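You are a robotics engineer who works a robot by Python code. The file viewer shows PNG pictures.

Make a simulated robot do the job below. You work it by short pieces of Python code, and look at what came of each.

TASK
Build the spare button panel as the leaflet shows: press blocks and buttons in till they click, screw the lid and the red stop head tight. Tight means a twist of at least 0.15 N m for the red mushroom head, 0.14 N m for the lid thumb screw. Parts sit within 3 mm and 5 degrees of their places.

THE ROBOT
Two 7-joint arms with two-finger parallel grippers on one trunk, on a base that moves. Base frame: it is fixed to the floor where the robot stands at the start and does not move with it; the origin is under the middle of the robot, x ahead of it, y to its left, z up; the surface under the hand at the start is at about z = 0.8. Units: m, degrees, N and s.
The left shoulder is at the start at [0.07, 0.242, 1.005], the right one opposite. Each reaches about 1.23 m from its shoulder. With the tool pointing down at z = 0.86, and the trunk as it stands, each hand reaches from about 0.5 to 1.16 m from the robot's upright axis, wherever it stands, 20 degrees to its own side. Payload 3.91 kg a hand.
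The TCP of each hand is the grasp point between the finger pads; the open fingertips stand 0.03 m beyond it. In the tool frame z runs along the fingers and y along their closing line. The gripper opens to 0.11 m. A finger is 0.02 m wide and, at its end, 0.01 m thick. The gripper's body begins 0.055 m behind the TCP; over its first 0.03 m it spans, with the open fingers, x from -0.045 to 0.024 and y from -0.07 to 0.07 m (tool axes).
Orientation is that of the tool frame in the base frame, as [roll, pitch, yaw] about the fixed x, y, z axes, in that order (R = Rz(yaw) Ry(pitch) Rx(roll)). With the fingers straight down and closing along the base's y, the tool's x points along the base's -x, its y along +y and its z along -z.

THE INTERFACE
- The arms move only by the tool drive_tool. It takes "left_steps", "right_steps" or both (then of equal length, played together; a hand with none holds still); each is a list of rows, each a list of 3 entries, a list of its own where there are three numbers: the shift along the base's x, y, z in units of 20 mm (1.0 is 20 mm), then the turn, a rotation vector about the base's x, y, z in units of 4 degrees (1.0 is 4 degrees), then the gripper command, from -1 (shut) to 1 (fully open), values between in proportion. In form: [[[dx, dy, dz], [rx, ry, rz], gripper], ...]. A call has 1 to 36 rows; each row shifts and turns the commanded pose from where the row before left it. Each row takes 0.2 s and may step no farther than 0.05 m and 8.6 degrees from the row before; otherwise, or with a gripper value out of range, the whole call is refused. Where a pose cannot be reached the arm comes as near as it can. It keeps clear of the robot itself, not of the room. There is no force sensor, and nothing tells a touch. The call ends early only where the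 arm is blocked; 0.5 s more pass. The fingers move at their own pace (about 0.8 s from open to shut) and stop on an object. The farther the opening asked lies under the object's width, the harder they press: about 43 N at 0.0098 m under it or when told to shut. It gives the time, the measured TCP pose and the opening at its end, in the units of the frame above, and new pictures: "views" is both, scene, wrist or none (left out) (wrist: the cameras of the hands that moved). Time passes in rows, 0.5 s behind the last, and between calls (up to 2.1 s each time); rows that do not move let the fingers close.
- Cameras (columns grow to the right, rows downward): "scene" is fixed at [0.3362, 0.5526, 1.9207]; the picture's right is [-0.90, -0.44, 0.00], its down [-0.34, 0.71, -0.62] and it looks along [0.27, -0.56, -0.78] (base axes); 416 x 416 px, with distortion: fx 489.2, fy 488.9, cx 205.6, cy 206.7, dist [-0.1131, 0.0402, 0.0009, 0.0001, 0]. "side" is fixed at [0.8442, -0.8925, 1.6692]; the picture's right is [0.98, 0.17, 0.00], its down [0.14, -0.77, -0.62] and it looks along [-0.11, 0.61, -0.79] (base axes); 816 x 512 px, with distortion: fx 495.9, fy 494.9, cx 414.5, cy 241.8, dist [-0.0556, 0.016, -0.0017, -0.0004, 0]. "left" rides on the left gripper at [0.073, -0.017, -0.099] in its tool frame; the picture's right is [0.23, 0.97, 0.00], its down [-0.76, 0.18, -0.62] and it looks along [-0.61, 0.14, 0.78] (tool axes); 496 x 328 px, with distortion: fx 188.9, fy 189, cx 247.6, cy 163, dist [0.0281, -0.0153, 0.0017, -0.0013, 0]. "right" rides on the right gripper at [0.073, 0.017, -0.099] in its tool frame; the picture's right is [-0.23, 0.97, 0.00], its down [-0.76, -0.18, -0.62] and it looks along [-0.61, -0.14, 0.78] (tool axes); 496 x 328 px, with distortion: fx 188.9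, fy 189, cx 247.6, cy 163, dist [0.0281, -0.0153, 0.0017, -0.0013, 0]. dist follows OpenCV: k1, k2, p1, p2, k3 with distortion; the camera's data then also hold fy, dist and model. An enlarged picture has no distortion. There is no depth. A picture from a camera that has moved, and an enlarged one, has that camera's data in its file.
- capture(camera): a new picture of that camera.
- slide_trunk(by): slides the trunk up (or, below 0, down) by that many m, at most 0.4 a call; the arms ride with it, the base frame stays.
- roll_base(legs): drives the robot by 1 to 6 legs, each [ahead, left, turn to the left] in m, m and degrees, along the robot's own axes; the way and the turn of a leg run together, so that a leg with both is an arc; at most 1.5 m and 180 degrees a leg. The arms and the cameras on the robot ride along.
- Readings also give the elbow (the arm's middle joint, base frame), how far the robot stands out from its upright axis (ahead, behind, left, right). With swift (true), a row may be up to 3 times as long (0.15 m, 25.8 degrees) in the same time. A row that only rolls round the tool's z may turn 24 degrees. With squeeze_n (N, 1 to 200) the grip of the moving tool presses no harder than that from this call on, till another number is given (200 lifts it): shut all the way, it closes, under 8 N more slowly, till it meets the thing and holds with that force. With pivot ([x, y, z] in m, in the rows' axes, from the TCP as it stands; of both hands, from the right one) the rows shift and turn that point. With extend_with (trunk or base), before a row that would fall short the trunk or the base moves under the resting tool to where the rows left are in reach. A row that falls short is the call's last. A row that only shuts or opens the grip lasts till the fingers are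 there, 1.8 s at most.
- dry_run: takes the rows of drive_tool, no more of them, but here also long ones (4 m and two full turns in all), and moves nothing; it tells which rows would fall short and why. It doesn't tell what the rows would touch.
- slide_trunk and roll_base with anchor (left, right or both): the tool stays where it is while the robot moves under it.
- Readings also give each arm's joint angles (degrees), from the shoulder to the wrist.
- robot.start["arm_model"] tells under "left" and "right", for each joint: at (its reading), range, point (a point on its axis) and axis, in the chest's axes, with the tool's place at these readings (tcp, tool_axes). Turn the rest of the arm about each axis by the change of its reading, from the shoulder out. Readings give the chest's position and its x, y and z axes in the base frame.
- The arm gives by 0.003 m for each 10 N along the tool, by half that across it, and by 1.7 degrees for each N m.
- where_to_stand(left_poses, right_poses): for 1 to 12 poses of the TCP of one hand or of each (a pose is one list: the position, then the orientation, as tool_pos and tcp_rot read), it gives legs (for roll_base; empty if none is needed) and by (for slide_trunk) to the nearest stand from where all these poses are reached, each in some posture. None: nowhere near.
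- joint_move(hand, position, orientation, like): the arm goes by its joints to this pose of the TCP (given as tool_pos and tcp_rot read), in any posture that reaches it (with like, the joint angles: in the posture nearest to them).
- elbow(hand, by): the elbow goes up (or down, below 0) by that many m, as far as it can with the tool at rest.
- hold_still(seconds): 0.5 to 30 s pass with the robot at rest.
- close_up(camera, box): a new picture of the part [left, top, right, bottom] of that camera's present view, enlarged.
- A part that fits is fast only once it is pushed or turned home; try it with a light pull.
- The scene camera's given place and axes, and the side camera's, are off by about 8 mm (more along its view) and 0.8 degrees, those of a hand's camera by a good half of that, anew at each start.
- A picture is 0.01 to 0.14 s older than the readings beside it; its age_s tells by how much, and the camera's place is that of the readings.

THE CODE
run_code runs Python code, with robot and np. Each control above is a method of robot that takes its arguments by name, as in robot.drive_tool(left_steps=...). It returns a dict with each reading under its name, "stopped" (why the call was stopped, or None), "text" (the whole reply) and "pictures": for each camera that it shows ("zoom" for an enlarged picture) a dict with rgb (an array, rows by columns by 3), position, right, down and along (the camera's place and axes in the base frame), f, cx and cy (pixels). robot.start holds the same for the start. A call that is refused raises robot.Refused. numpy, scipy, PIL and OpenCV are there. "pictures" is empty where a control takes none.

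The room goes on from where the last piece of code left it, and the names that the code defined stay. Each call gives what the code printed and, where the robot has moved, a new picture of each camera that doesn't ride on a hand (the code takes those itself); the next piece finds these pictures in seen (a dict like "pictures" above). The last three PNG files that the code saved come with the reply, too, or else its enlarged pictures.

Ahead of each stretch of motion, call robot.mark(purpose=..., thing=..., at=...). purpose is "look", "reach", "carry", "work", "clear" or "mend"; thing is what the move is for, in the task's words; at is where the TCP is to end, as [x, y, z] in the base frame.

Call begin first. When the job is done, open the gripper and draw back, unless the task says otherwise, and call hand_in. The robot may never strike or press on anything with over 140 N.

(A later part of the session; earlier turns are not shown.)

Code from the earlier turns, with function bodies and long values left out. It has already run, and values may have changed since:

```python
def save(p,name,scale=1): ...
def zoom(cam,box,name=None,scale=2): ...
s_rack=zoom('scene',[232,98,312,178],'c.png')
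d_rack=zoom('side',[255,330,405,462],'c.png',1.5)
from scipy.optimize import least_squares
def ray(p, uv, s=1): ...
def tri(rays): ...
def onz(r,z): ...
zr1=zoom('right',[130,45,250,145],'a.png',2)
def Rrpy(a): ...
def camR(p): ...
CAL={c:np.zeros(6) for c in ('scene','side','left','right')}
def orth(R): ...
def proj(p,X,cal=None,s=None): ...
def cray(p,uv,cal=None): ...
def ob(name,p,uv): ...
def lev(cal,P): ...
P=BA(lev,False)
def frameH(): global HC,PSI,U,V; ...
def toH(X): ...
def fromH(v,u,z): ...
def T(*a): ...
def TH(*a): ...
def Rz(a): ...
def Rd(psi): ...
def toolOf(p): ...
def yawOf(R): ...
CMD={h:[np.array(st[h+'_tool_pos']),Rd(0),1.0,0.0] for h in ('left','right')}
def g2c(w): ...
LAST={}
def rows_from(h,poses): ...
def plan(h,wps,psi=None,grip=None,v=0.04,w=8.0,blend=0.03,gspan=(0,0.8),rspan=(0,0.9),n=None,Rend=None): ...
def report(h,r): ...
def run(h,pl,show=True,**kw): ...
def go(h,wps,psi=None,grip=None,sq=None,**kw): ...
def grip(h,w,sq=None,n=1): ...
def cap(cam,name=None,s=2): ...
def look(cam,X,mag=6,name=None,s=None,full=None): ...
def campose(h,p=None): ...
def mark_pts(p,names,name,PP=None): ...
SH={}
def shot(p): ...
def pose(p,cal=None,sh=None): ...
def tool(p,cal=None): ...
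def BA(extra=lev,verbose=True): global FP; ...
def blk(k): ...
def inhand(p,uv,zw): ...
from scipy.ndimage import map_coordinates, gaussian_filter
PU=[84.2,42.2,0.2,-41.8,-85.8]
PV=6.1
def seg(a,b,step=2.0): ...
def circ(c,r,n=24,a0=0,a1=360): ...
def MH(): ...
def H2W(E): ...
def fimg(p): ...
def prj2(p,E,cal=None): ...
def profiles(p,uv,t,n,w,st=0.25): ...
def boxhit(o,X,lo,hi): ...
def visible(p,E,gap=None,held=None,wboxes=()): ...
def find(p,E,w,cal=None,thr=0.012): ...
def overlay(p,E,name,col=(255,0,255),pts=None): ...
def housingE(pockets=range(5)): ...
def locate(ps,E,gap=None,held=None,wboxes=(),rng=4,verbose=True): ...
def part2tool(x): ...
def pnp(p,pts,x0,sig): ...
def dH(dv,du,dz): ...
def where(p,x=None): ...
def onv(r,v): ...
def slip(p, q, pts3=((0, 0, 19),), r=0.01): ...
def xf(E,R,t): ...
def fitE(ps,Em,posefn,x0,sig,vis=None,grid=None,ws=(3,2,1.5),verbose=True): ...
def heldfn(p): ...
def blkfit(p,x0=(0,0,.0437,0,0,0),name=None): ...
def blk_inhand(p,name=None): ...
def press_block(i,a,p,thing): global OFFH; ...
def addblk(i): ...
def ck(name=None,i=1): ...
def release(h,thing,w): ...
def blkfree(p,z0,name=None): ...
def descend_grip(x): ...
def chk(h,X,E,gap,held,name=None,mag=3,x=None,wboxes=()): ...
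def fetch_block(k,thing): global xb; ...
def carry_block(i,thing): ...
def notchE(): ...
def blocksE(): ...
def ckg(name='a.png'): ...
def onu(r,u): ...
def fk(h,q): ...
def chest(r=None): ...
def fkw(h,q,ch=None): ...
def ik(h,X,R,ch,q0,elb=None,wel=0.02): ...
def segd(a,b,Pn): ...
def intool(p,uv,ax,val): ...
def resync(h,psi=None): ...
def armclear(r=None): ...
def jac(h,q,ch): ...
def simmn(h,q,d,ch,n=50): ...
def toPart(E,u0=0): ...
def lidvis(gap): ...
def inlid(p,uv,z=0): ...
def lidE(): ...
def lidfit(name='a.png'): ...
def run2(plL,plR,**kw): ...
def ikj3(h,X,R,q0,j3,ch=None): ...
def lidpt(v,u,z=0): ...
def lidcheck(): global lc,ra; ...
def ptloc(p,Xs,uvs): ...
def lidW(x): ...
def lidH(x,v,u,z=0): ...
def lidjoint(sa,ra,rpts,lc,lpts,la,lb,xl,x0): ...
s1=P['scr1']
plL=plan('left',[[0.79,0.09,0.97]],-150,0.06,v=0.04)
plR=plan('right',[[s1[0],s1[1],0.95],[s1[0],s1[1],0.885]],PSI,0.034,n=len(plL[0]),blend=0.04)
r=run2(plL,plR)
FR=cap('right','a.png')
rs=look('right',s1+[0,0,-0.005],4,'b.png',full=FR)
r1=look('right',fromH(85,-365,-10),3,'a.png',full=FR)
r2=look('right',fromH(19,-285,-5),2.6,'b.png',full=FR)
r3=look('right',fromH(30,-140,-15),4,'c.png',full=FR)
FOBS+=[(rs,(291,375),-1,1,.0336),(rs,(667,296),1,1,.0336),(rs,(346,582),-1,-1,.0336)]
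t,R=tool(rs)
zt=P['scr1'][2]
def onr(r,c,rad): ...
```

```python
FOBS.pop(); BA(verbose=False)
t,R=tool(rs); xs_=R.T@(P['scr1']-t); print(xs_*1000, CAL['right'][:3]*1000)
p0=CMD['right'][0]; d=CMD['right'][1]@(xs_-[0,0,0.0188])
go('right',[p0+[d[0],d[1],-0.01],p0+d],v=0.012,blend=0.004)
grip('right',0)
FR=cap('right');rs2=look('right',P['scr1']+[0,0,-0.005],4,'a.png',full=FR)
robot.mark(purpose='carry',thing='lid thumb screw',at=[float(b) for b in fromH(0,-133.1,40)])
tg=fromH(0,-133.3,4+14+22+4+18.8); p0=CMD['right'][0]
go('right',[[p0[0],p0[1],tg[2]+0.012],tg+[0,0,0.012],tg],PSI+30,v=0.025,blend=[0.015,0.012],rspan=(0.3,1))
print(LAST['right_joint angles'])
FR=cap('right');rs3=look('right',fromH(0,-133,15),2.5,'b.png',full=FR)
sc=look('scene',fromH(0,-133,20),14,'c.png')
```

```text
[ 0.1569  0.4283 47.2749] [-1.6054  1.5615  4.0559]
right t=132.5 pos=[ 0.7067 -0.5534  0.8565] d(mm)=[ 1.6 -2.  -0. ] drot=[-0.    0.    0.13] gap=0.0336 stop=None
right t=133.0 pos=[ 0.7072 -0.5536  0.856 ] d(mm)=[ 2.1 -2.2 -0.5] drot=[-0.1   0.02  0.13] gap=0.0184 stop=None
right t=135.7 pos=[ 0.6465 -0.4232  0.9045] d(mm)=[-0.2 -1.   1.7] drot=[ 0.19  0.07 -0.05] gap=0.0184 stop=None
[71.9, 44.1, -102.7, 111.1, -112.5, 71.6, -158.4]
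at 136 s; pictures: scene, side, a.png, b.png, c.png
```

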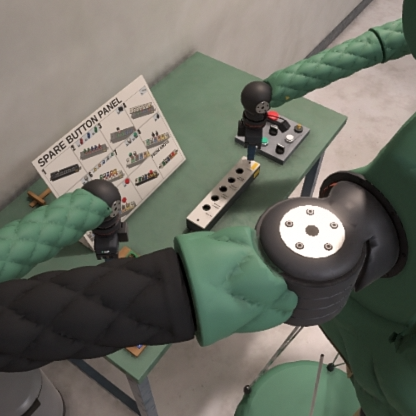

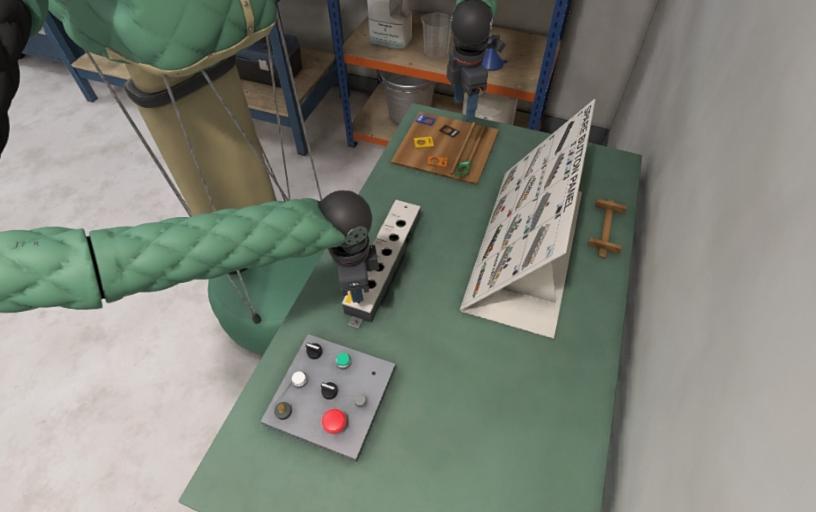

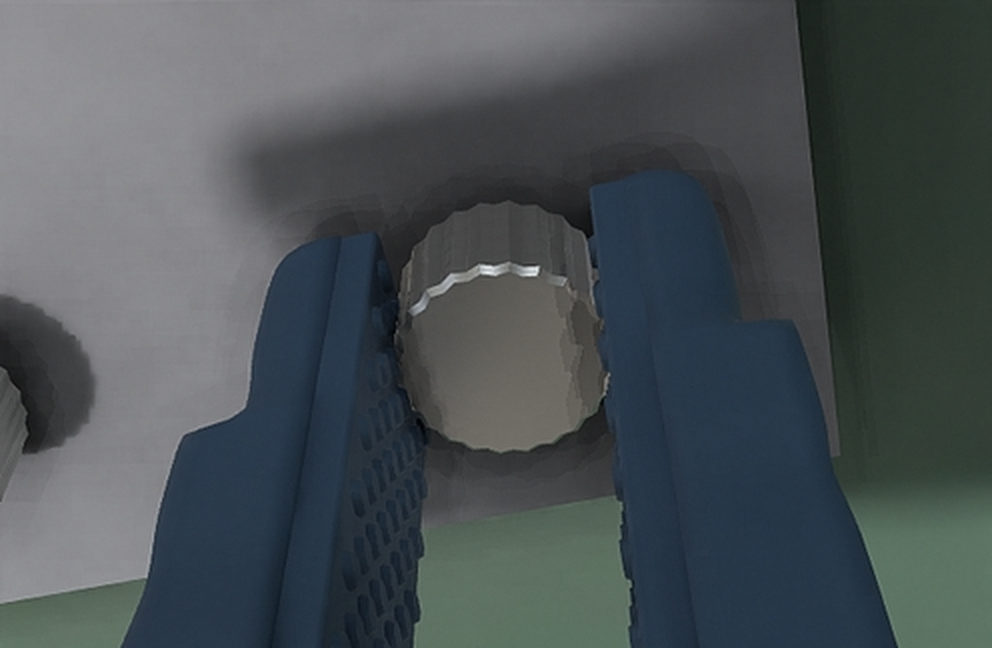

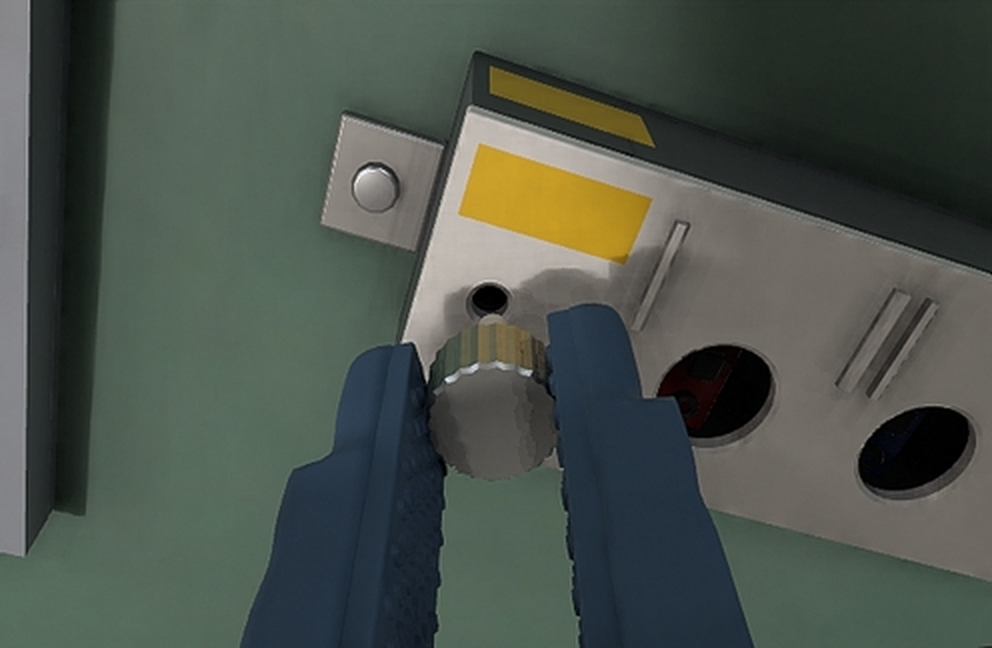

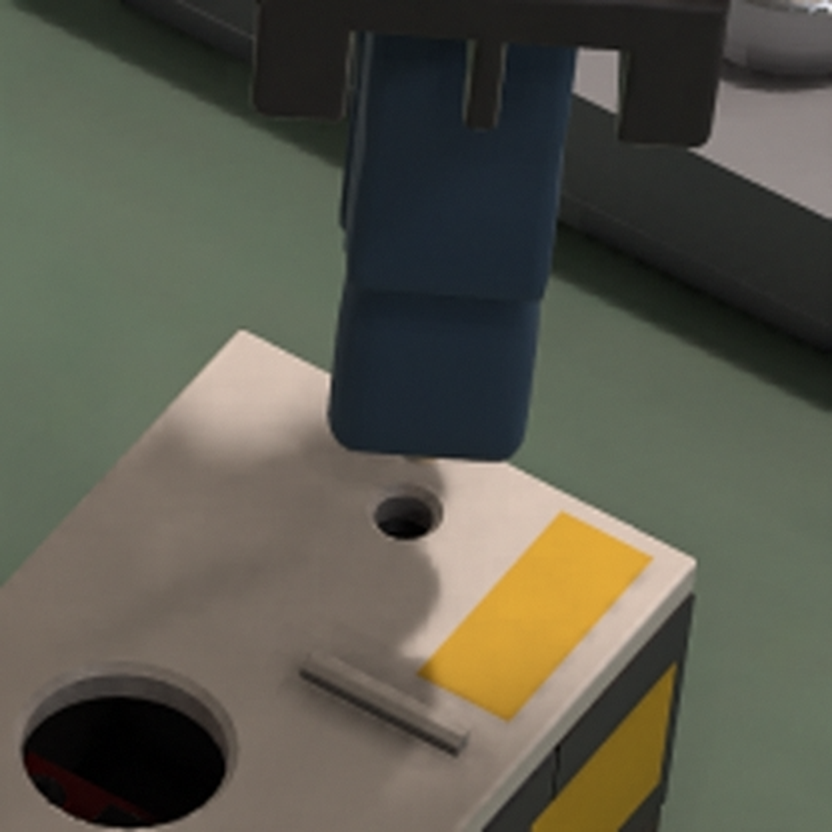

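```python
sl1=look('scene',fromH(0,80,4),9,'a.png'); sl2=look('scene',fromH(0,-50,4),9); sl3=look('side',fromH(0,90,4),9,'b.png')
def lidTop():
    return np.vstack([circ((PV,u,0),12.2,28) for u in PU]+[circ((0,s*133.1,0),4.1,14) for s in (1,-1)])
Escene=np.vstack([lidTop(),seg((29.7,-146,-.3),(29.7,146,-.3),3),seg((-30,-146,-3.7),(-30,146,-3.7),3),seg((-29,146,-3.7),(29,146,-3.7),2),seg((15,-145.7,-.3),(29,-145.7,-.3),2),seg((-29,-145.7,-.3),(-16,-145.7,-.3),2)])
Eside=np.vstack([lidTop(),seg((-29.7,60,-.3),(-29.7,146,-.3),3),seg((30,20,-3.7),(30,146,-3.7),3),seg((-29,145.7,-.3),(29,145.7,-.3),2)]); Eside=Eside[Eside[:,1]>60]
XL,Ew=fitE([sl1,sl2,sc,sl3],[Escene,Escene,Escene,Eside],lidW,[0,-.0005,0.004,0,0,0],[.002,.002,.002,.005,.002,.005],ws=(2,1.5,1.5))
overlay(sl1,Ew[0],'a.png');overlay(sl3,Ew[3],'b.png')
print([toH(lidH(XL,0,u)).round(2) for u in (133.1,-133.1)])
def roundE(r,z,n=30,a0=0,a1=360): return circ((0,0,z),r,n,a0,a1)
# screw: origin at the knob's top centre
SCRE=np.vstack([roundE(9.55,-0.4,24,-50,50),roundE(9.6,-14,20,135,225),roundE(9.3,-0.2,20,135,225)])
for p in (rs2,rs3):
    xs,Ew=fitE([p],SCRE,heldfn(p),(0,0,0.0188,0,0,0),[.002,.0005,.0007,.001,.001,.001],grid=[(0,.002,21)])
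overlay(rs3,Ew[0],'c.png')
t,R=tool(rs3); o,d=cray(rs3,(491,314)); o=R.T@(o-t);d=R.T@d; print('tip',(o+d*(xs[0]+0.0018-o[0])/d[0])*1000)
```

```text
fit n=539/667 med=0.49px x=[ 0.16 -0.32  5.36] [-0.07 -0.03 -0.02]
[array([  0.2 , 132.78,   5.2 ]), array([   0.12, -133.42,    5.52])]
  fit n=63/64 med=0.39px x=[-0.47 -0.28 18.88] [ 0.   -0.01  0.  ]
  fit n=62/64 med=0.21px x=[-0.26 -0.26 18.61] [ 0. -0.  0.]
tip [ 1.5446 -0.1909 52.1693]
at 136 s; pictures: a.png, b.png, c.png
```

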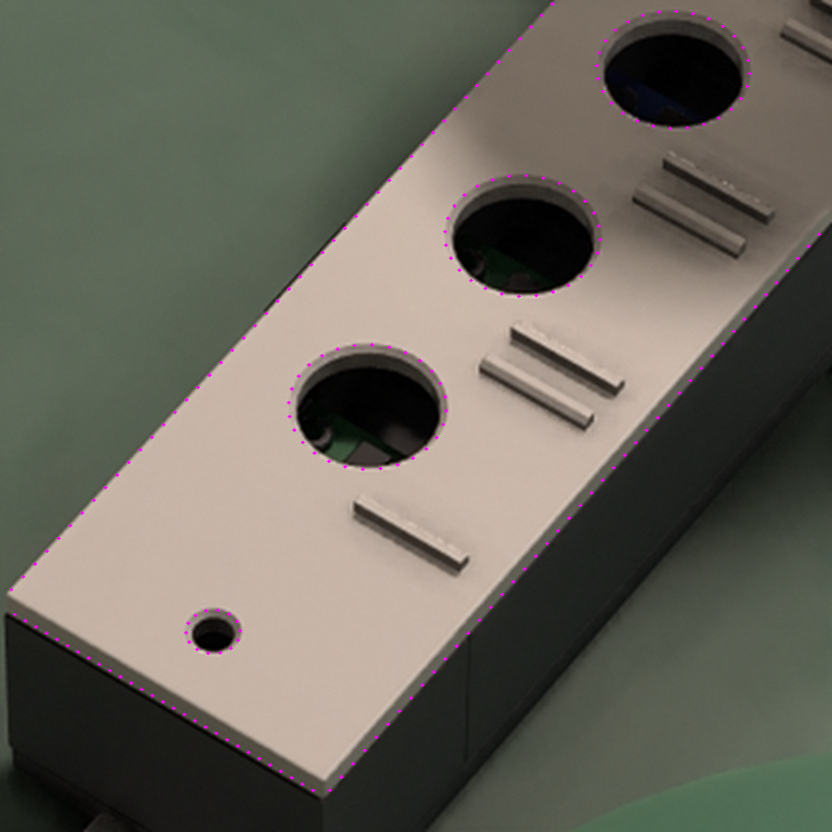

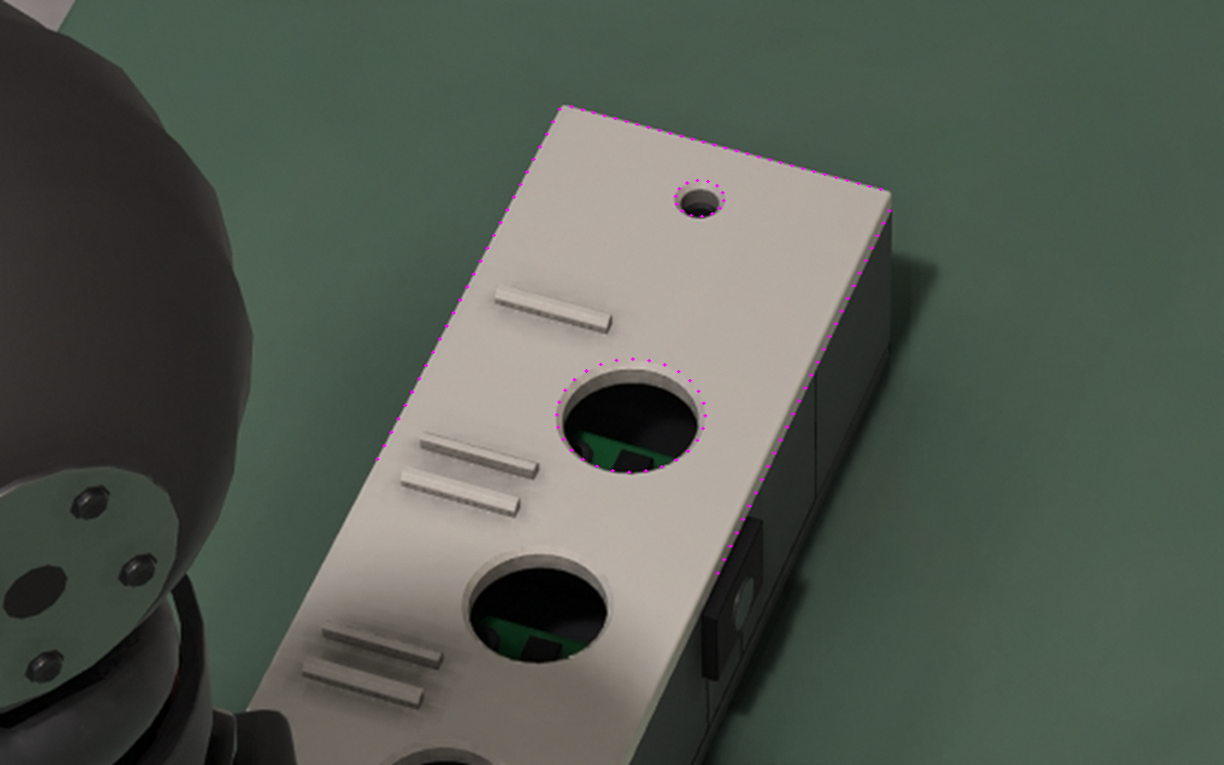

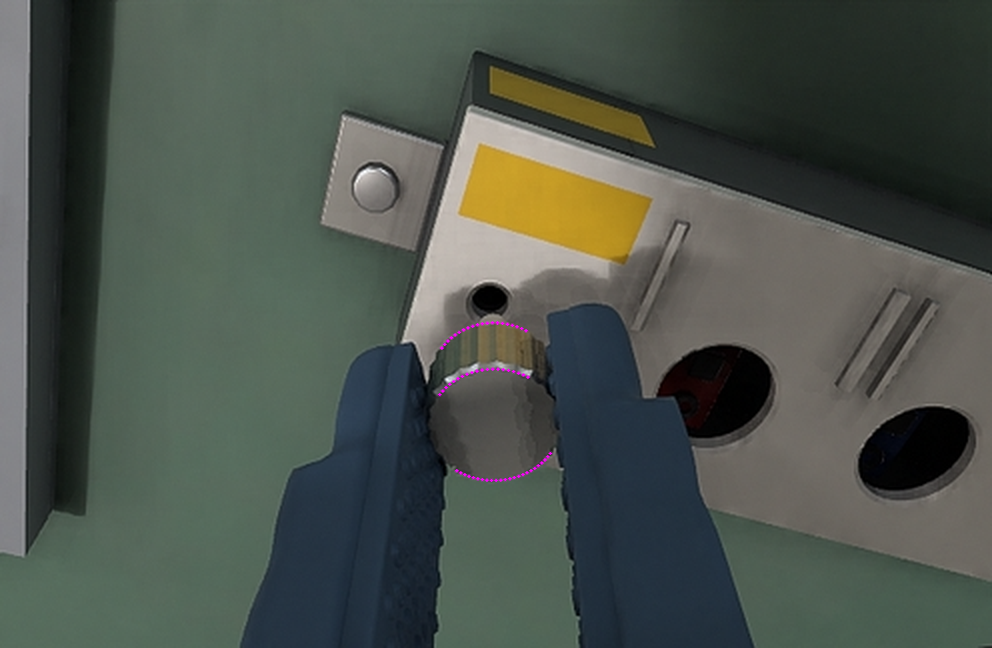

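```python
XL[2]=0.0052; XL[3:5]=0
def L2W(E): return xf(E,*lidW(XL))
def inL(p,uv,z=0):
    R,t=lidW(XL); o,d=cray(p,uv); o=R.T@(o-t)*1000; d=R.T@d; return (o+d*(z-o[2])/d[2]).round(2)
print('label',[inL(sc,uv) for uv in [(563,511),(653,557),(510,721),(417,676)]])
print('ribs sl1',[inL(sl1,uv,2) for uv in [(356,502),(361,495),(463,564),(468,557),(481,361),(487,354),(588,421),(593,414),(513,331),(518,323),(619,387),(624,381)]])
print('ribs sl3',[inL(sl3,uv,2) for uv in [(496,294),(499,286),(607,322),(611,314),(420,439),(423,432),(534,468),(538,461),(402,477),(405,469),(516,505),(520,497)]])
lab=np.array([inL(sc,uv) for uv in [(563,511),(653,557),(510,721),(417,676)]]); v0,v1,u0,u1=lab[[1,2],0].mean(),lab[[0,3],0].mean(),lab[[0,1],1].mean(),lab[[2,3],1].mean()
def lidFull():
    return np.vstack([lidTop(),seg((29.7,-146,-.3),(29.7,146,-.3),3),seg((-30,-146,-4.7),(-30,146,-4.7),3),seg((-29,-145.8,-.3),(29,-145.8,-.3),2),seg((-29,145.8,-.3),(29,145.8,-.3),2),
      seg((v0,u0,0),(v1,u0,0),1.5),seg((v0,u1,0),(v1,u1,0),1.5),seg((v0,u0,0),(v0,u1,0),1.5),seg((v1,u0,0),(v1,u1,0),1.5)])
SCRBOX=([-11,-11,17],[11,11,34])
def loc_lid(h,X,gap,held,name='a.png',mag=2.5,E=None,wb=()):
    F=cap(h);p=look(h,X,mag,full=F); Es=locate([p],L2W(lidFull() if E is None else E),gap,held,wb,rng=3)
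    if name: overlay(p,Es[0],name)
    return p
p=loc_lid('right',fromH(0,-125,10),0.0184,SCRBOX)
xs=np.array([-0.0003,-0.00025,0.0187,0,0,0]); TIP=np.array([0,0,0.0335,0,0,0])
a=where(p,xs+TIP)
```

```text
label [array([ -13.83, -143.25,    0.  ]), array([ -25.44, -143.2 ,    0.  ]), array([ -25.63, -113.49,    0.  ]), array([ -13.95, -113.14,    0.  ])]
ribs sl1 [array([ -4.18, 101.55,   2.  ]), array([ -4.02, 100.  ,   2.  ]), array([-24.28, 101.63,   2.  ]), array([-24.14, 100.1 ,   2.  ]), array([-3.93, 67.82,  2.  ]), array([-3.89, 66.14,  2.  ]), array([-24.06,  67.77,   2.  ]), array([-23.91,  66.19,   2.  ]), array([-4.55, 60.04,  2.  ]), array([-4.28, 58.28,  2.  ]), array([-24.17,  59.48,   2.  ]), array([-24.13,  58.05,   2.  ])]
ribs sl3 [array([-23.68,  99.72,   2.  ]), array([-23.86, 101.54,   2.  ]), array([ -4.11, 100.22,   2.  ]), array([ -4.11, 102.09,   2.  ]), array([-23.85,  66.13,   2.  ]), array([-23.94,  67.68,   2.  ]), array([-4.08, 66.7 ,  2.  ]), array([-4.  , 68.31,  2.  ]), array([-23.6 ,  57.62,   2.  ]), array([-23.77,  59.36,   2.  ]), array([-4.  , 58.42,  2.  ]), array([-4.  , 60.21,  2.  ])]
  locate n=139/167 med=0.35px shift=[-0.72  0.84 -0.49] rot=[ 0.01 -0.   -0.02]
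  part at H [   0.4  -132.26   11.98] yaw 30.10 tilt [ 0.17 -0.05]  tool-cmd [-0.    0.94  1.38]
at 136 s; pictures: a.png
```

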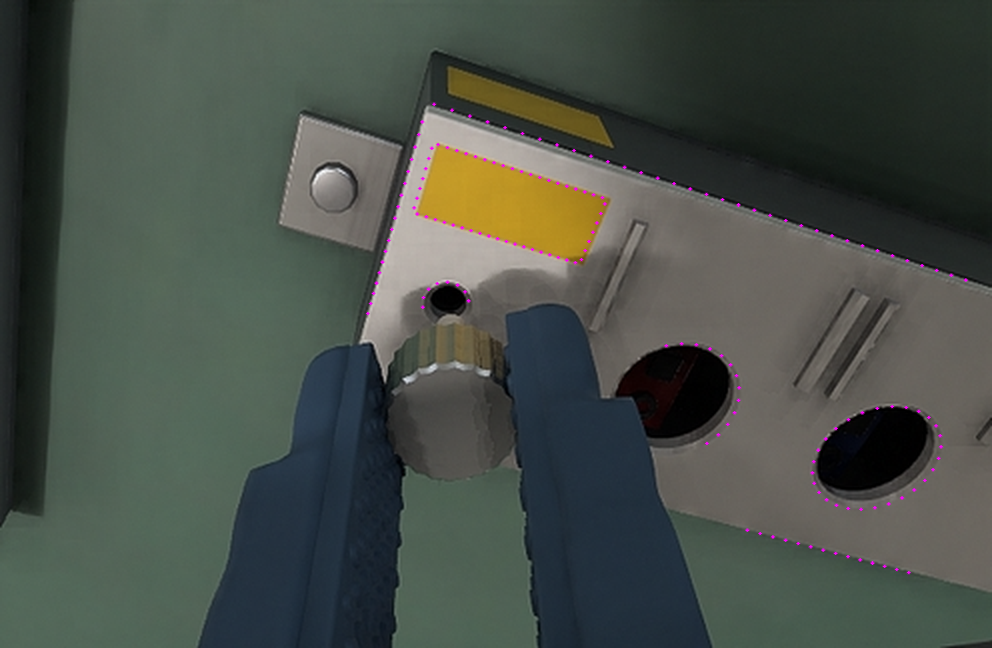

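```python
robot.mark(purpose='work',thing='lid thumb screw',at=[float(b) for b in CMD['right'][0]+[0,0,-0.026]])
def cks(u,name='a.png'):
    p=loc_lid('right',fromH(0,u*0.94,10),0.0184,SCRBOX,name); return p,where(p,xs+TIP)
p1=CMD['right'][0]+dH(0.05-a[0],-133.25-a[1],-4.5)
go('right',[p1,p1+dH(0,0,-9)],v=0.005,blend=0.001)
p,a=cks(-133)
if a[2]<-0.5:
    go('right',[CMD['right'][0]+dH((0.05-a[0])*.5,(-133.2-a[1])*.5,-12.5-a[2])],v=0.005); p,a=cks(-133)
```

```text
right t=136.9 pos=[ 0.6478 -0.4233  0.8916] d(mm)=[ 1.6 -0.2  2.3] drot=[ 0.26 -0.12  0.15] gap=0.0184 stop=None
  locate n=120/142 med=0.33px shift=[0.02 0.55 0.7 ] rot=[-0.    0.    0.01]
  part at H [   1.19 -133.18   -0.67] yaw 30.07 tilt [ 0.28 -0.15]  tool-cmd [1.07 0.89 2.22]
right t=137.8 pos=[ 0.6472 -0.4228  0.883 ] d(mm)=[1.6 0.2 5.5] drot=[ 0.39 -0.18  0.15] gap=0.0184 stop=None
  locate n=109/128 med=0.20px shift=[-0.69 -0.48  0.68] rot=[0.   0.   0.01]
  part at H [   0.87 -132.63   -8.24] yaw 30.19 tilt [ 0.5  -0.23]  tool-cmd [1.28 1.25 6.48]
at 138 s; pictures: scene, side, a.png
```

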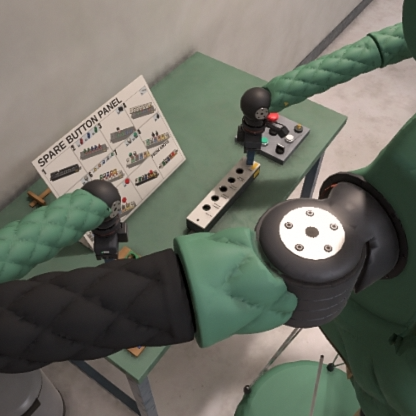

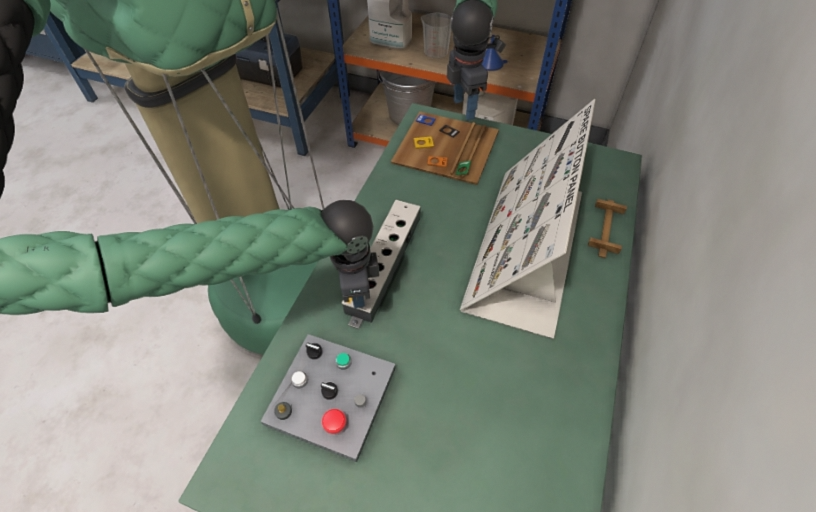

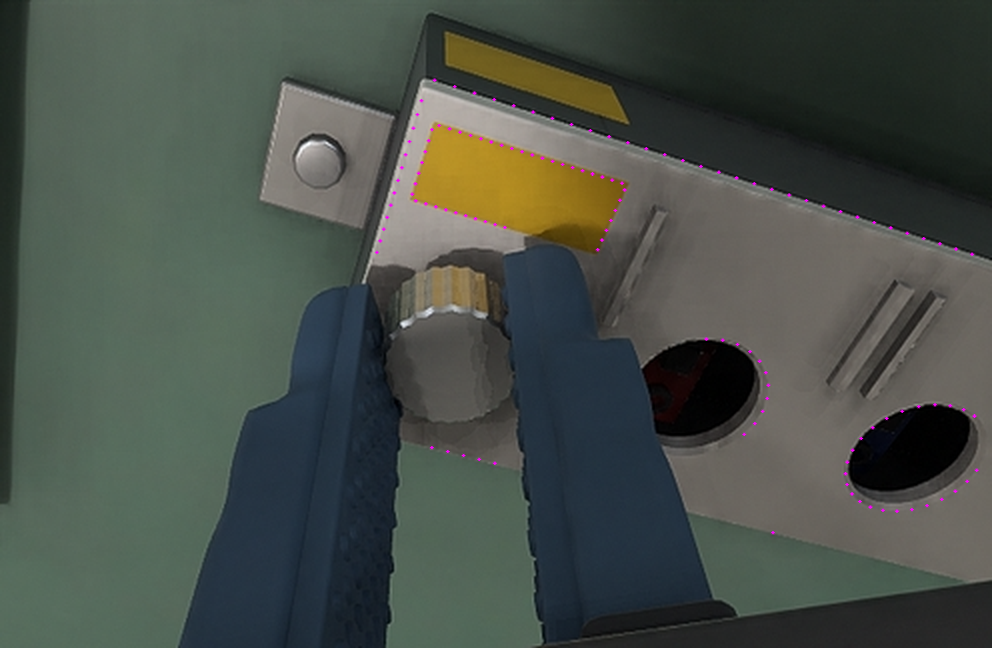

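```python
def roll(h,deg,dz0=0,gr=None,sq=None,step=23.8,pre=None):
    p,R,g,ps=CMD[h]; poses=[]
    if gr is not None: g=g2c(gr)
    if dz0: p=p+[0,0,dz0/1000]
    if pre is not None: p=p+pre
    if dz0 or gr is not None or pre is not None: poses.append((p,R,g))
    n=int(np.ceil(abs(deg)/step+1)); w=np.ones(n); w[0]=w[-1]=0.5; w=np.cumsum(w)/w.sum()*deg
    poses+=[(p,Rz(a)@R,g) for a in w]
    r=run(h,(poses,ps+deg),**({'squeeze_n':sq} if sq else {})); print('  J7',r[h+'_joint angles'][6]); return r
roll('right',-322,dz0=2.2,sq=16)
p,a=cks(-133)
k1=look('right',tool(p)[0]+[0,0,-0.022],6,'b.png')
```

```text
right t=141.4 pos=[ 0.6479 -0.4222  0.8819] d(mm)=[2.3 0.8 2.2] drot=[ 0.6  -0.37  0.15] gap=0.0187 stop=None
  J7 146.1
  locate n=78/86 med=0.16px shift=[-0.64  1.92  0.47] rot=[0. 0. 0.]
  part at H [   0.75 -131.37   -9.78] yaw 68.20 tilt [ 0.57 -0.34]  tool-cmd [1.11 2.17 2.74]
at 141 s; pictures: scene, side, a.png, b.png
```

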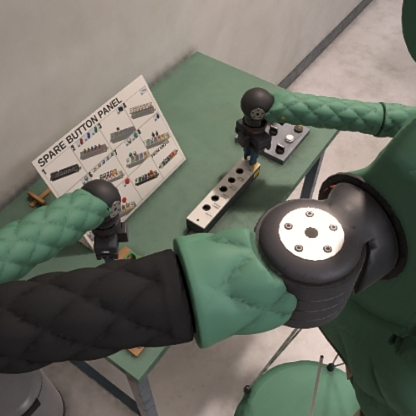

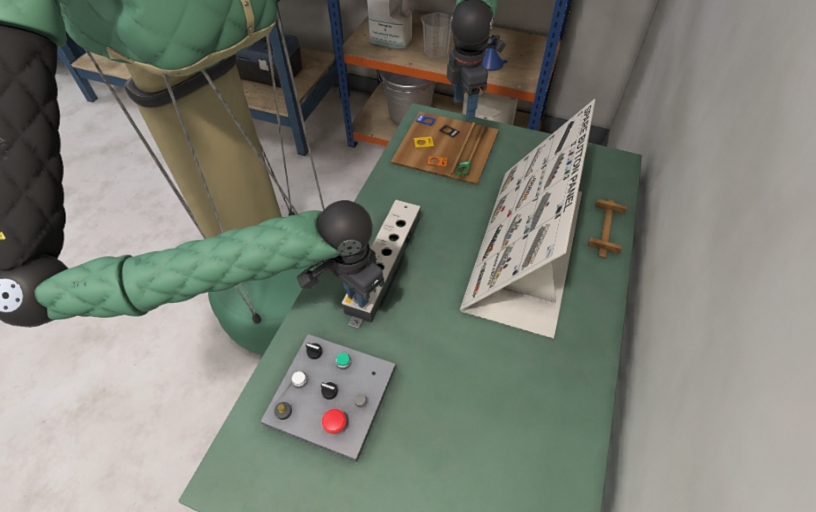

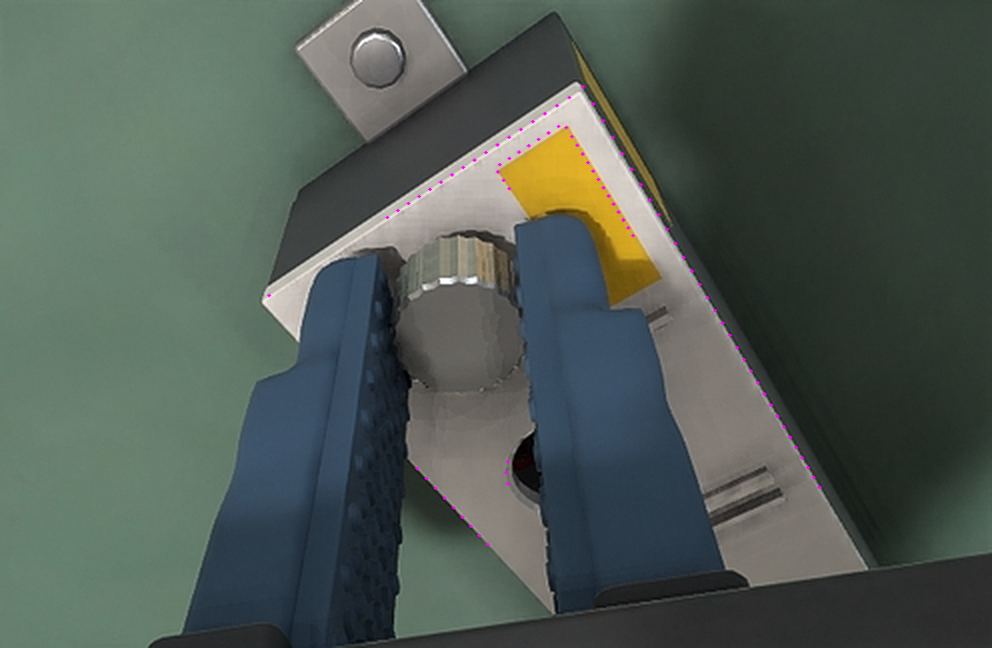

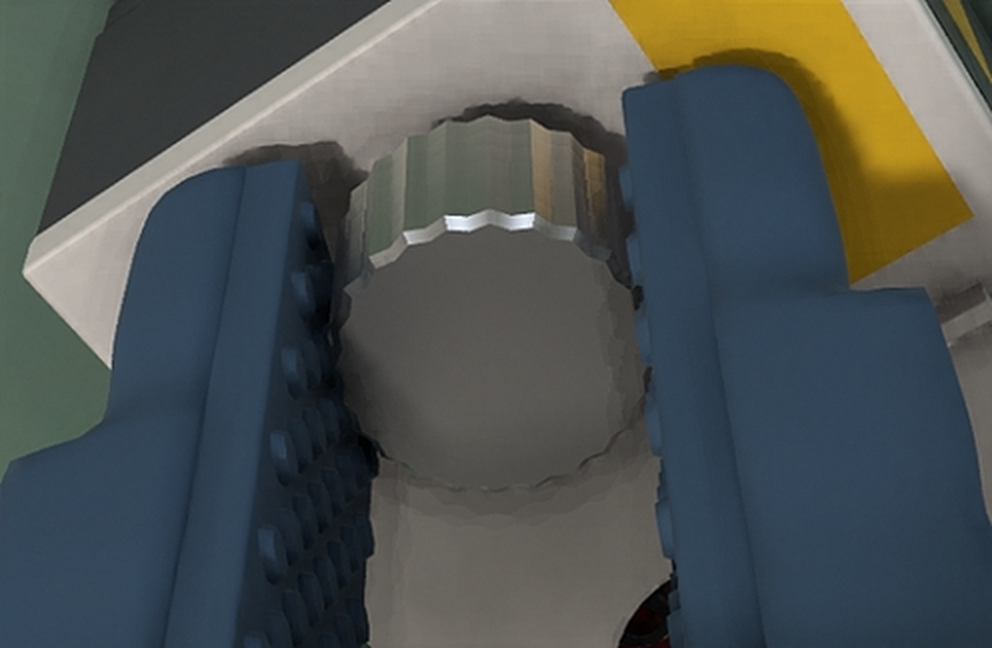

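```python
print([inL(sc,uv) for uv in [(241,328),(696,562),(408,512),(126,742)]])
print([inL(sl1,uv) for uv in [(8,592),(326,780),(213,631),(368,406),(523,235),(674,69)]])
sd=look('side',fromH(0,-140,4),12,'a.png'); se=look('scene',fromH(0,-130,4),12,'b.png')
print([proj(sd,lidH(XL,*a)).round(0) for a in [(30,-146,0),(30,-146,-5),(-30,-146,0)]],proj(sd,P['cRfar']),proj(sd,P['cRnear']))
print([proj(se,lidH(XL,*a)).round(0) for a in [(-30,-146,0),(-30,-146,-5)]],proj(se,P['cRnear']))
```

```text
[array([  29.79, -145.78,    0.  ]), array([ -29.64, -145.34,    0.  ]), array([  -0.14, -133.12,    0.  ]), array([  6.36, -86.49,   0.  ])]
[array([ 29.59, 145.37,   0.  ]), array([-30.07, 145.5 ,   0.  ]), array([ -0.02, 133.03,   0.  ]), array([ 6.02, 84.03,  0.  ]), array([ 6.05, 42.02,  0.  ]), array([ 6.  , -0.07,  0.  ])]
[array([850., 504.]), array([854., 527.]), array([340., 340.])] [854.0934 522.0268] [345.2339 361.5799]
[array([685., 433.]), array([681., 460.])] [681.1726 464.7202]
at 141 s; pictures: a.png, b.png
```

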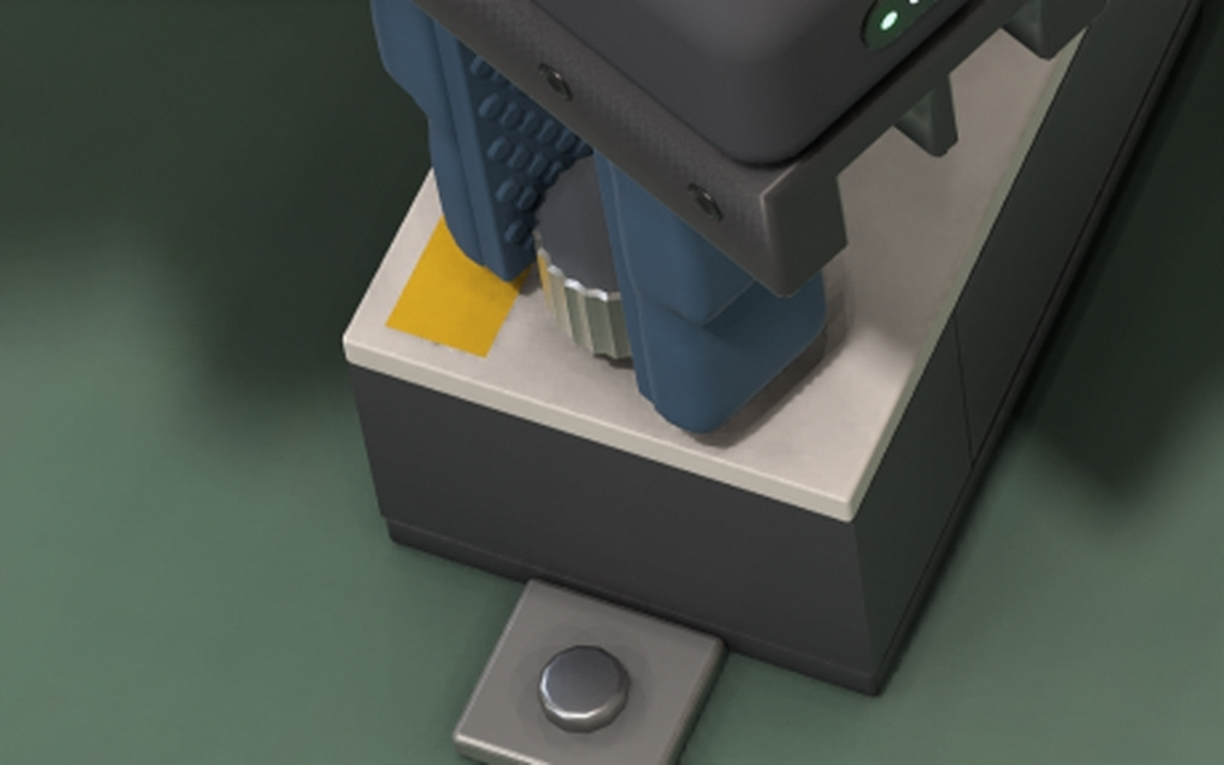

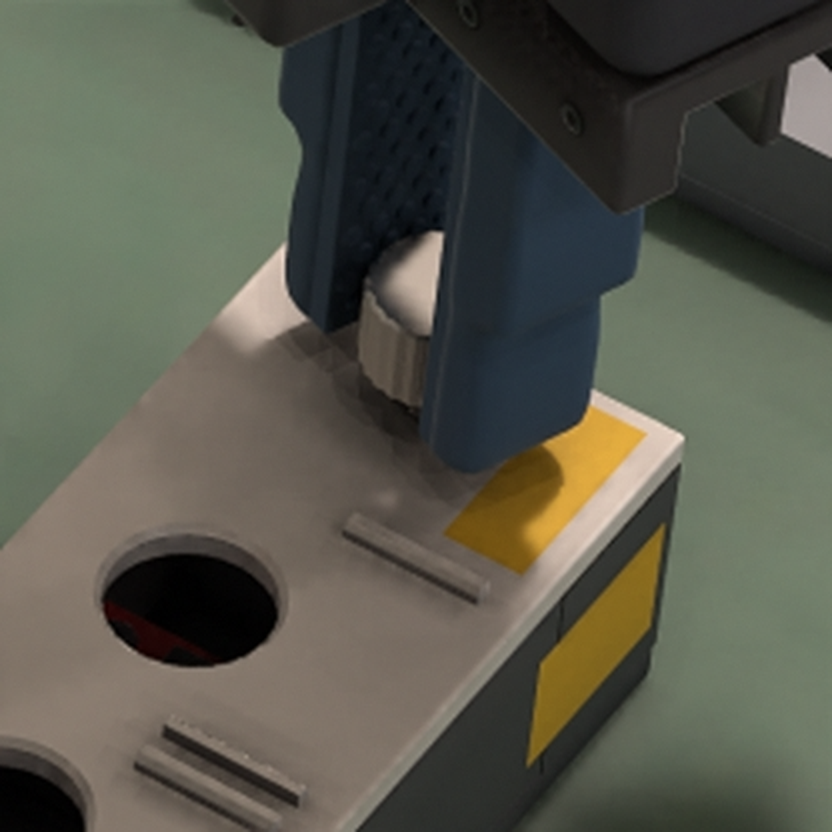

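```python
X,e=T((sd,(386,324)),(se,(648,434))); print(toH(X),e); X2,e=T((sd,(344,338)),(se,(684,436))); print(toH(X2),e)
XL=np.array([0.0001,0.0,0.0051,0,0,0]); zl=(X[2]-X2[2])*1000-0.2; print(zl)
print([inL(se,uv,zl) for uv in [(648,434),(523,575),(443,535)]],[inL(sd,uv,zl) for uv in [(386,324),(486,357)]])
lab=np.array([inL(se,(648,434),zl),inL(se,(443,535),zl)]); v0,u1=lab[1,:2]; v1,u0=lab[0,:2]
def holeE(p,c,r,rt,th=5.,n=28):
    # the edges of a chamfered hole that show as light/dark borders from this camera
    R,t=lidW(XL); o=R.T@(pose(p)[1]-t)*1000-c; az=np.degrees(np.arctan2(o[1],o[0])); steep=o[2]>np.hypot(o[0],o[1])
    near=circ(c+[0,0,-1 if steep else 0],r if steep else rt,n//2,az-75,az+75)
    return np.vstack([near,circ(c+[0,0,-1],r,n//2,az+100,az+260)])
def lidView(p,holes=range(5),small=(1,-1)):
    R,t=lidW(XL); o=R.T@(pose(p)[1]-t)*1000; e=[]
    for s in (1,-1):
        e.append(seg((s*30,-146,-4.8),(s*30,146,-4.8),3) if s*o[0]>30 else seg((s*29.8,-146,-.2),(s*29.8,146,-.2),3))
        e.append(seg((-29,s*146,-4.8),(29,s*146,-4.8),2) if s*o[1]>146 else seg((-29,s*145.8,-.2),(29,s*145.8,-.2),2))
    e+=[holeE(p,np.array([PV,PU[i]-0.1,0]),11.2,12.2) for i in holes]+[holeE(p,np.array([0,s*133.1,0]),3.1,4.1,n=12) for s in small]
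    e+=[seg((v0,u0,zl),(v1,u0,zl),1.5),seg((v0,u1,zl),(v1,u1,zl),1.5),seg((v0,u0,zl),(v0,u1,zl),1.5),seg((v1,u0,zl),(v1,u1,zl),1.5)]
    for s in (1,-1): e+=[seg((-11,s*170,-41.3),(11,s*170,-41.3),2),seg((-12,s*150,-41.3),(-12,s*169,-41.3),2),seg((12,s*150,-41.3),(12,s*169,-41.3),2)]
    return np.vstack(e)
HOLES=list(range(5)); LWB=[([-29.5,-145.5,-38],[29.5,145.5,0])]
def loc_lid(h,X,gap,held,name='a.png',mag=2.5,extra=None,p=None):
    if p is None: F=cap(h);p=look(h,X,mag,full=F)
    E=lidView(p,HOLES)
    if extra is not None: E=np.vstack([E,extra])
    Es=locate([p],L2W(E),gap,held,LWB,rng=3)
    if name: overlay(p,Es[0],name)
    return p
for q in (rs3,p): loc_lid('right',None,0.0184,SCRBOX,'a.png',p=q); where(q,xs+TIP)
x,Ew=fitE([k1],SCRE,heldfn(k1),xs,[.002,.0005,.0007,.001,.001,.001],grid=[(0,.002,21)])
```

```text
[ -26.1214 -143.0349    5.5455] [0.2, 0.2]
[ -29.8266 -145.8992    5.0182] [0.1, 0.1]
0.3272937699097868
[array([ -26.32, -143.23,    0.33]), array([ -26.29, -113.39,    0.33]), array([ -14.49, -113.22,    0.33])] [array([ -26.11, -142.89,    0.33]), array([ -14.17, -143.01,    0.33])]
  locate n=172/194 med=0.37px shift=[-1.14  0.65  0.29] rot=[ 0.01 -0.01 -0.04]
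  part at H [   0.02 -132.51   12.77] yaw 30.08 tilt [ 0.18 -0.05]  tool-cmd [ 0.53  1.68 25.29]
  locate n=91/101 med=0.30px shift=[-1.14  0.33  0.94] rot=[-0.   -0.   -0.03]
  part at H [   0.53 -133.02   -9.31] yaw 68.17 tilt [ 0.57 -0.35]  tool-cmd [0.89 0.53 3.21]
  fit n=59/64 med=0.57px x=[-0.86 -0.38 18.9 ] [ 0. -0.  0.]
at 141 s; pictures: a.png
```

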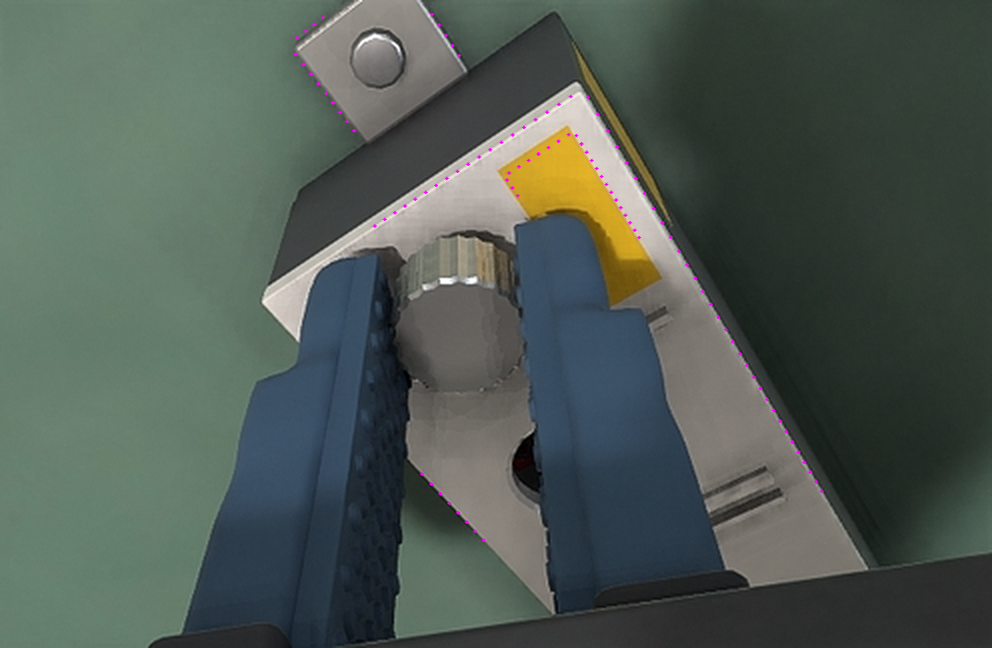

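```python
CAPG=0.15
def locate(ps,E,gap=None,held=None,wboxes=(),rng=4,verbose=True):
    k=shot(ps[0]); SH[k]=np.zeros(6)
    Es=[E[visible(p,E,gap,held,wboxes)] for p in ps]; G=[]
    for p,e in zip(ps,Es):
        if len(e)<2: continue
        uv,t,n=prj2(p,e); J=np.stack([((proj(p,e[:,:3]-d,None,1)-uv)*n).sum(1) for d in np.eye(3)*0.001],1)
        w=float(np.ceil(np.abs(J).sum(1).max()*rng))+1; o,g=profiles(p,uv,t,n,w,0.5); G.append((J,o,np.minimum(gaussian_filter(g,(0,2)),CAPG)))
    ax=np.arange(-rng,rng+.01,0.25); D=np.stack(np.meshgrid(ax,ax,ax[np.abs(ax)<=2.6]),-1).reshape(-1,3); sc=np.zeros(len(D))
    for J,o,g in G:
        i=np.clip(np.round((D@J.T-o[0])/0.5).astype(int),0,len(o)-1); sc+=g[np.arange(len(J))[None,:],i].sum(1)
    SH[k]=np.r_[D[sc.argmax()]/1000,0,0,0]; N=sum(map(len,Es))
    for w in (2.5,2,1.5):
        M=[(p,e)+find(p,e,w) for p,e in zip(ps,Es) if len(e)>1]
        def f(x):
            cal=dict(CAL);cal['SH']={k:x}
            r=np.concatenate([(((proj(p,e[:,:3],cal,1)-q)*n).sum(1)*wt)[ok] for p,e,ok,q,n,wt in M])
            f.r=r; r=np.sign(r)*np.sqrt(np.log1p((r/0.8)**2))*0.8*min(1,np.sqrt(40/N))
            return np.concatenate([r,x[:3]/0.0015,x[3:]/0.0012])
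        s=least_squares(f,SH[k],x_scale=0.001); SH[k]=s.x
    f(s.x)
    if verbose: print(f'  locate n={len(f.r)}/{N} med={np.median(np.abs(f.r)):.2f}px shift={(SH[k][:3]*1000).round(2)}')
    return Es
def knob(u,name='a.png',gap=0.0187):
    F=cap('right'); p=look('right',fromH(0,u,12),2,full=F); loc_lid('right',None,gap,SCRBOX,None,p=p)
    k=look('right',tool(p)[0]+[0,0,-0.022],6,full=F)
    x,Ew=fitE([k],SCRE,heldfn(k),xs,[.002,.001,.001,.001,.001,.001],grid=[(0,.002,17),(2,.002,9)],verbose=False)
    E=L2W(lidView(p,HOLES)); overlay(p,[(E[visible(p,E,gap,SCRBOX,LWB)],(255,0,255)),(Ew[0],(0,255,255))],name)
    print('  knob in hand',(x[:3]*1000).round(2)); a=where(p,x); t,R=tool(p); print('  twist lag',round((yawOf(R)-CMD['right'][3]+180)%360-180,2)); return k,a
k1,a=knob(-133,'b.png')
def stroke(deg,back,sq=16,dz=-0.7,lift=0.0):
    grip('right',0.026); roll('right',back,dz0=lift); grip('right',0,sq=sq); return roll('right',-deg,dz0=dz)
stroke(335,328,lift=0.3)
k2,a=knob(-133)
```

```text
locate n=108/112 med=0.35px shift=[-0.95  1.79  0.9 ]
  knob in hand [-0.77 -0.34 18.72]
  part at H [   0.59 -131.51   24.13] yaw 68.17 tilt [ 0.57 -0.35]  tool-cmd [0.83 2.   3.16]
  twist lag 0.17
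right t=142.7 pos=[ 0.6465 -0.4251  0.8801] d(mm)=[ 0.9 -2.1  0.4] drot=[0.14 0.03 0.05] gap=0.0262 stop=None
right t=146.3 pos=[ 0.6474 -0.4227  0.8816] d(mm)=[1.8 0.3 1.6] drot=[ 0.13 -0.27  0.25] gap=0.0262 stop=None
  J7 -164.3
right t=148.0 pos=[ 0.6472 -0.4222  0.8812] d(mm)=[1.6 0.8 1.2] drot=[-0.04  0.09  0.15] gap=0.0189 stop=None
right t=151.9 pos=[ 0.6473 -0.4219  0.8795] d(mm)=[1.7 1.1 0.2] drot=[ 0.37 -0.17  0.05] gap=0.0189 stop=None
  J7 152.8
  locate n=106/115 med=0.24px shift=[-1.4   0.76  0.83]
  knob in hand [-1.96 -0.35 17.94]
  part at H [   0.9  -131.31   22.83] yaw 61.02 tilt [ 0.26 -0.23]  tool-cmd [0.5  1.35 1.48]
  twist lag 0.02
at 152 s; pictures: scene, side, b.png, a.png
```

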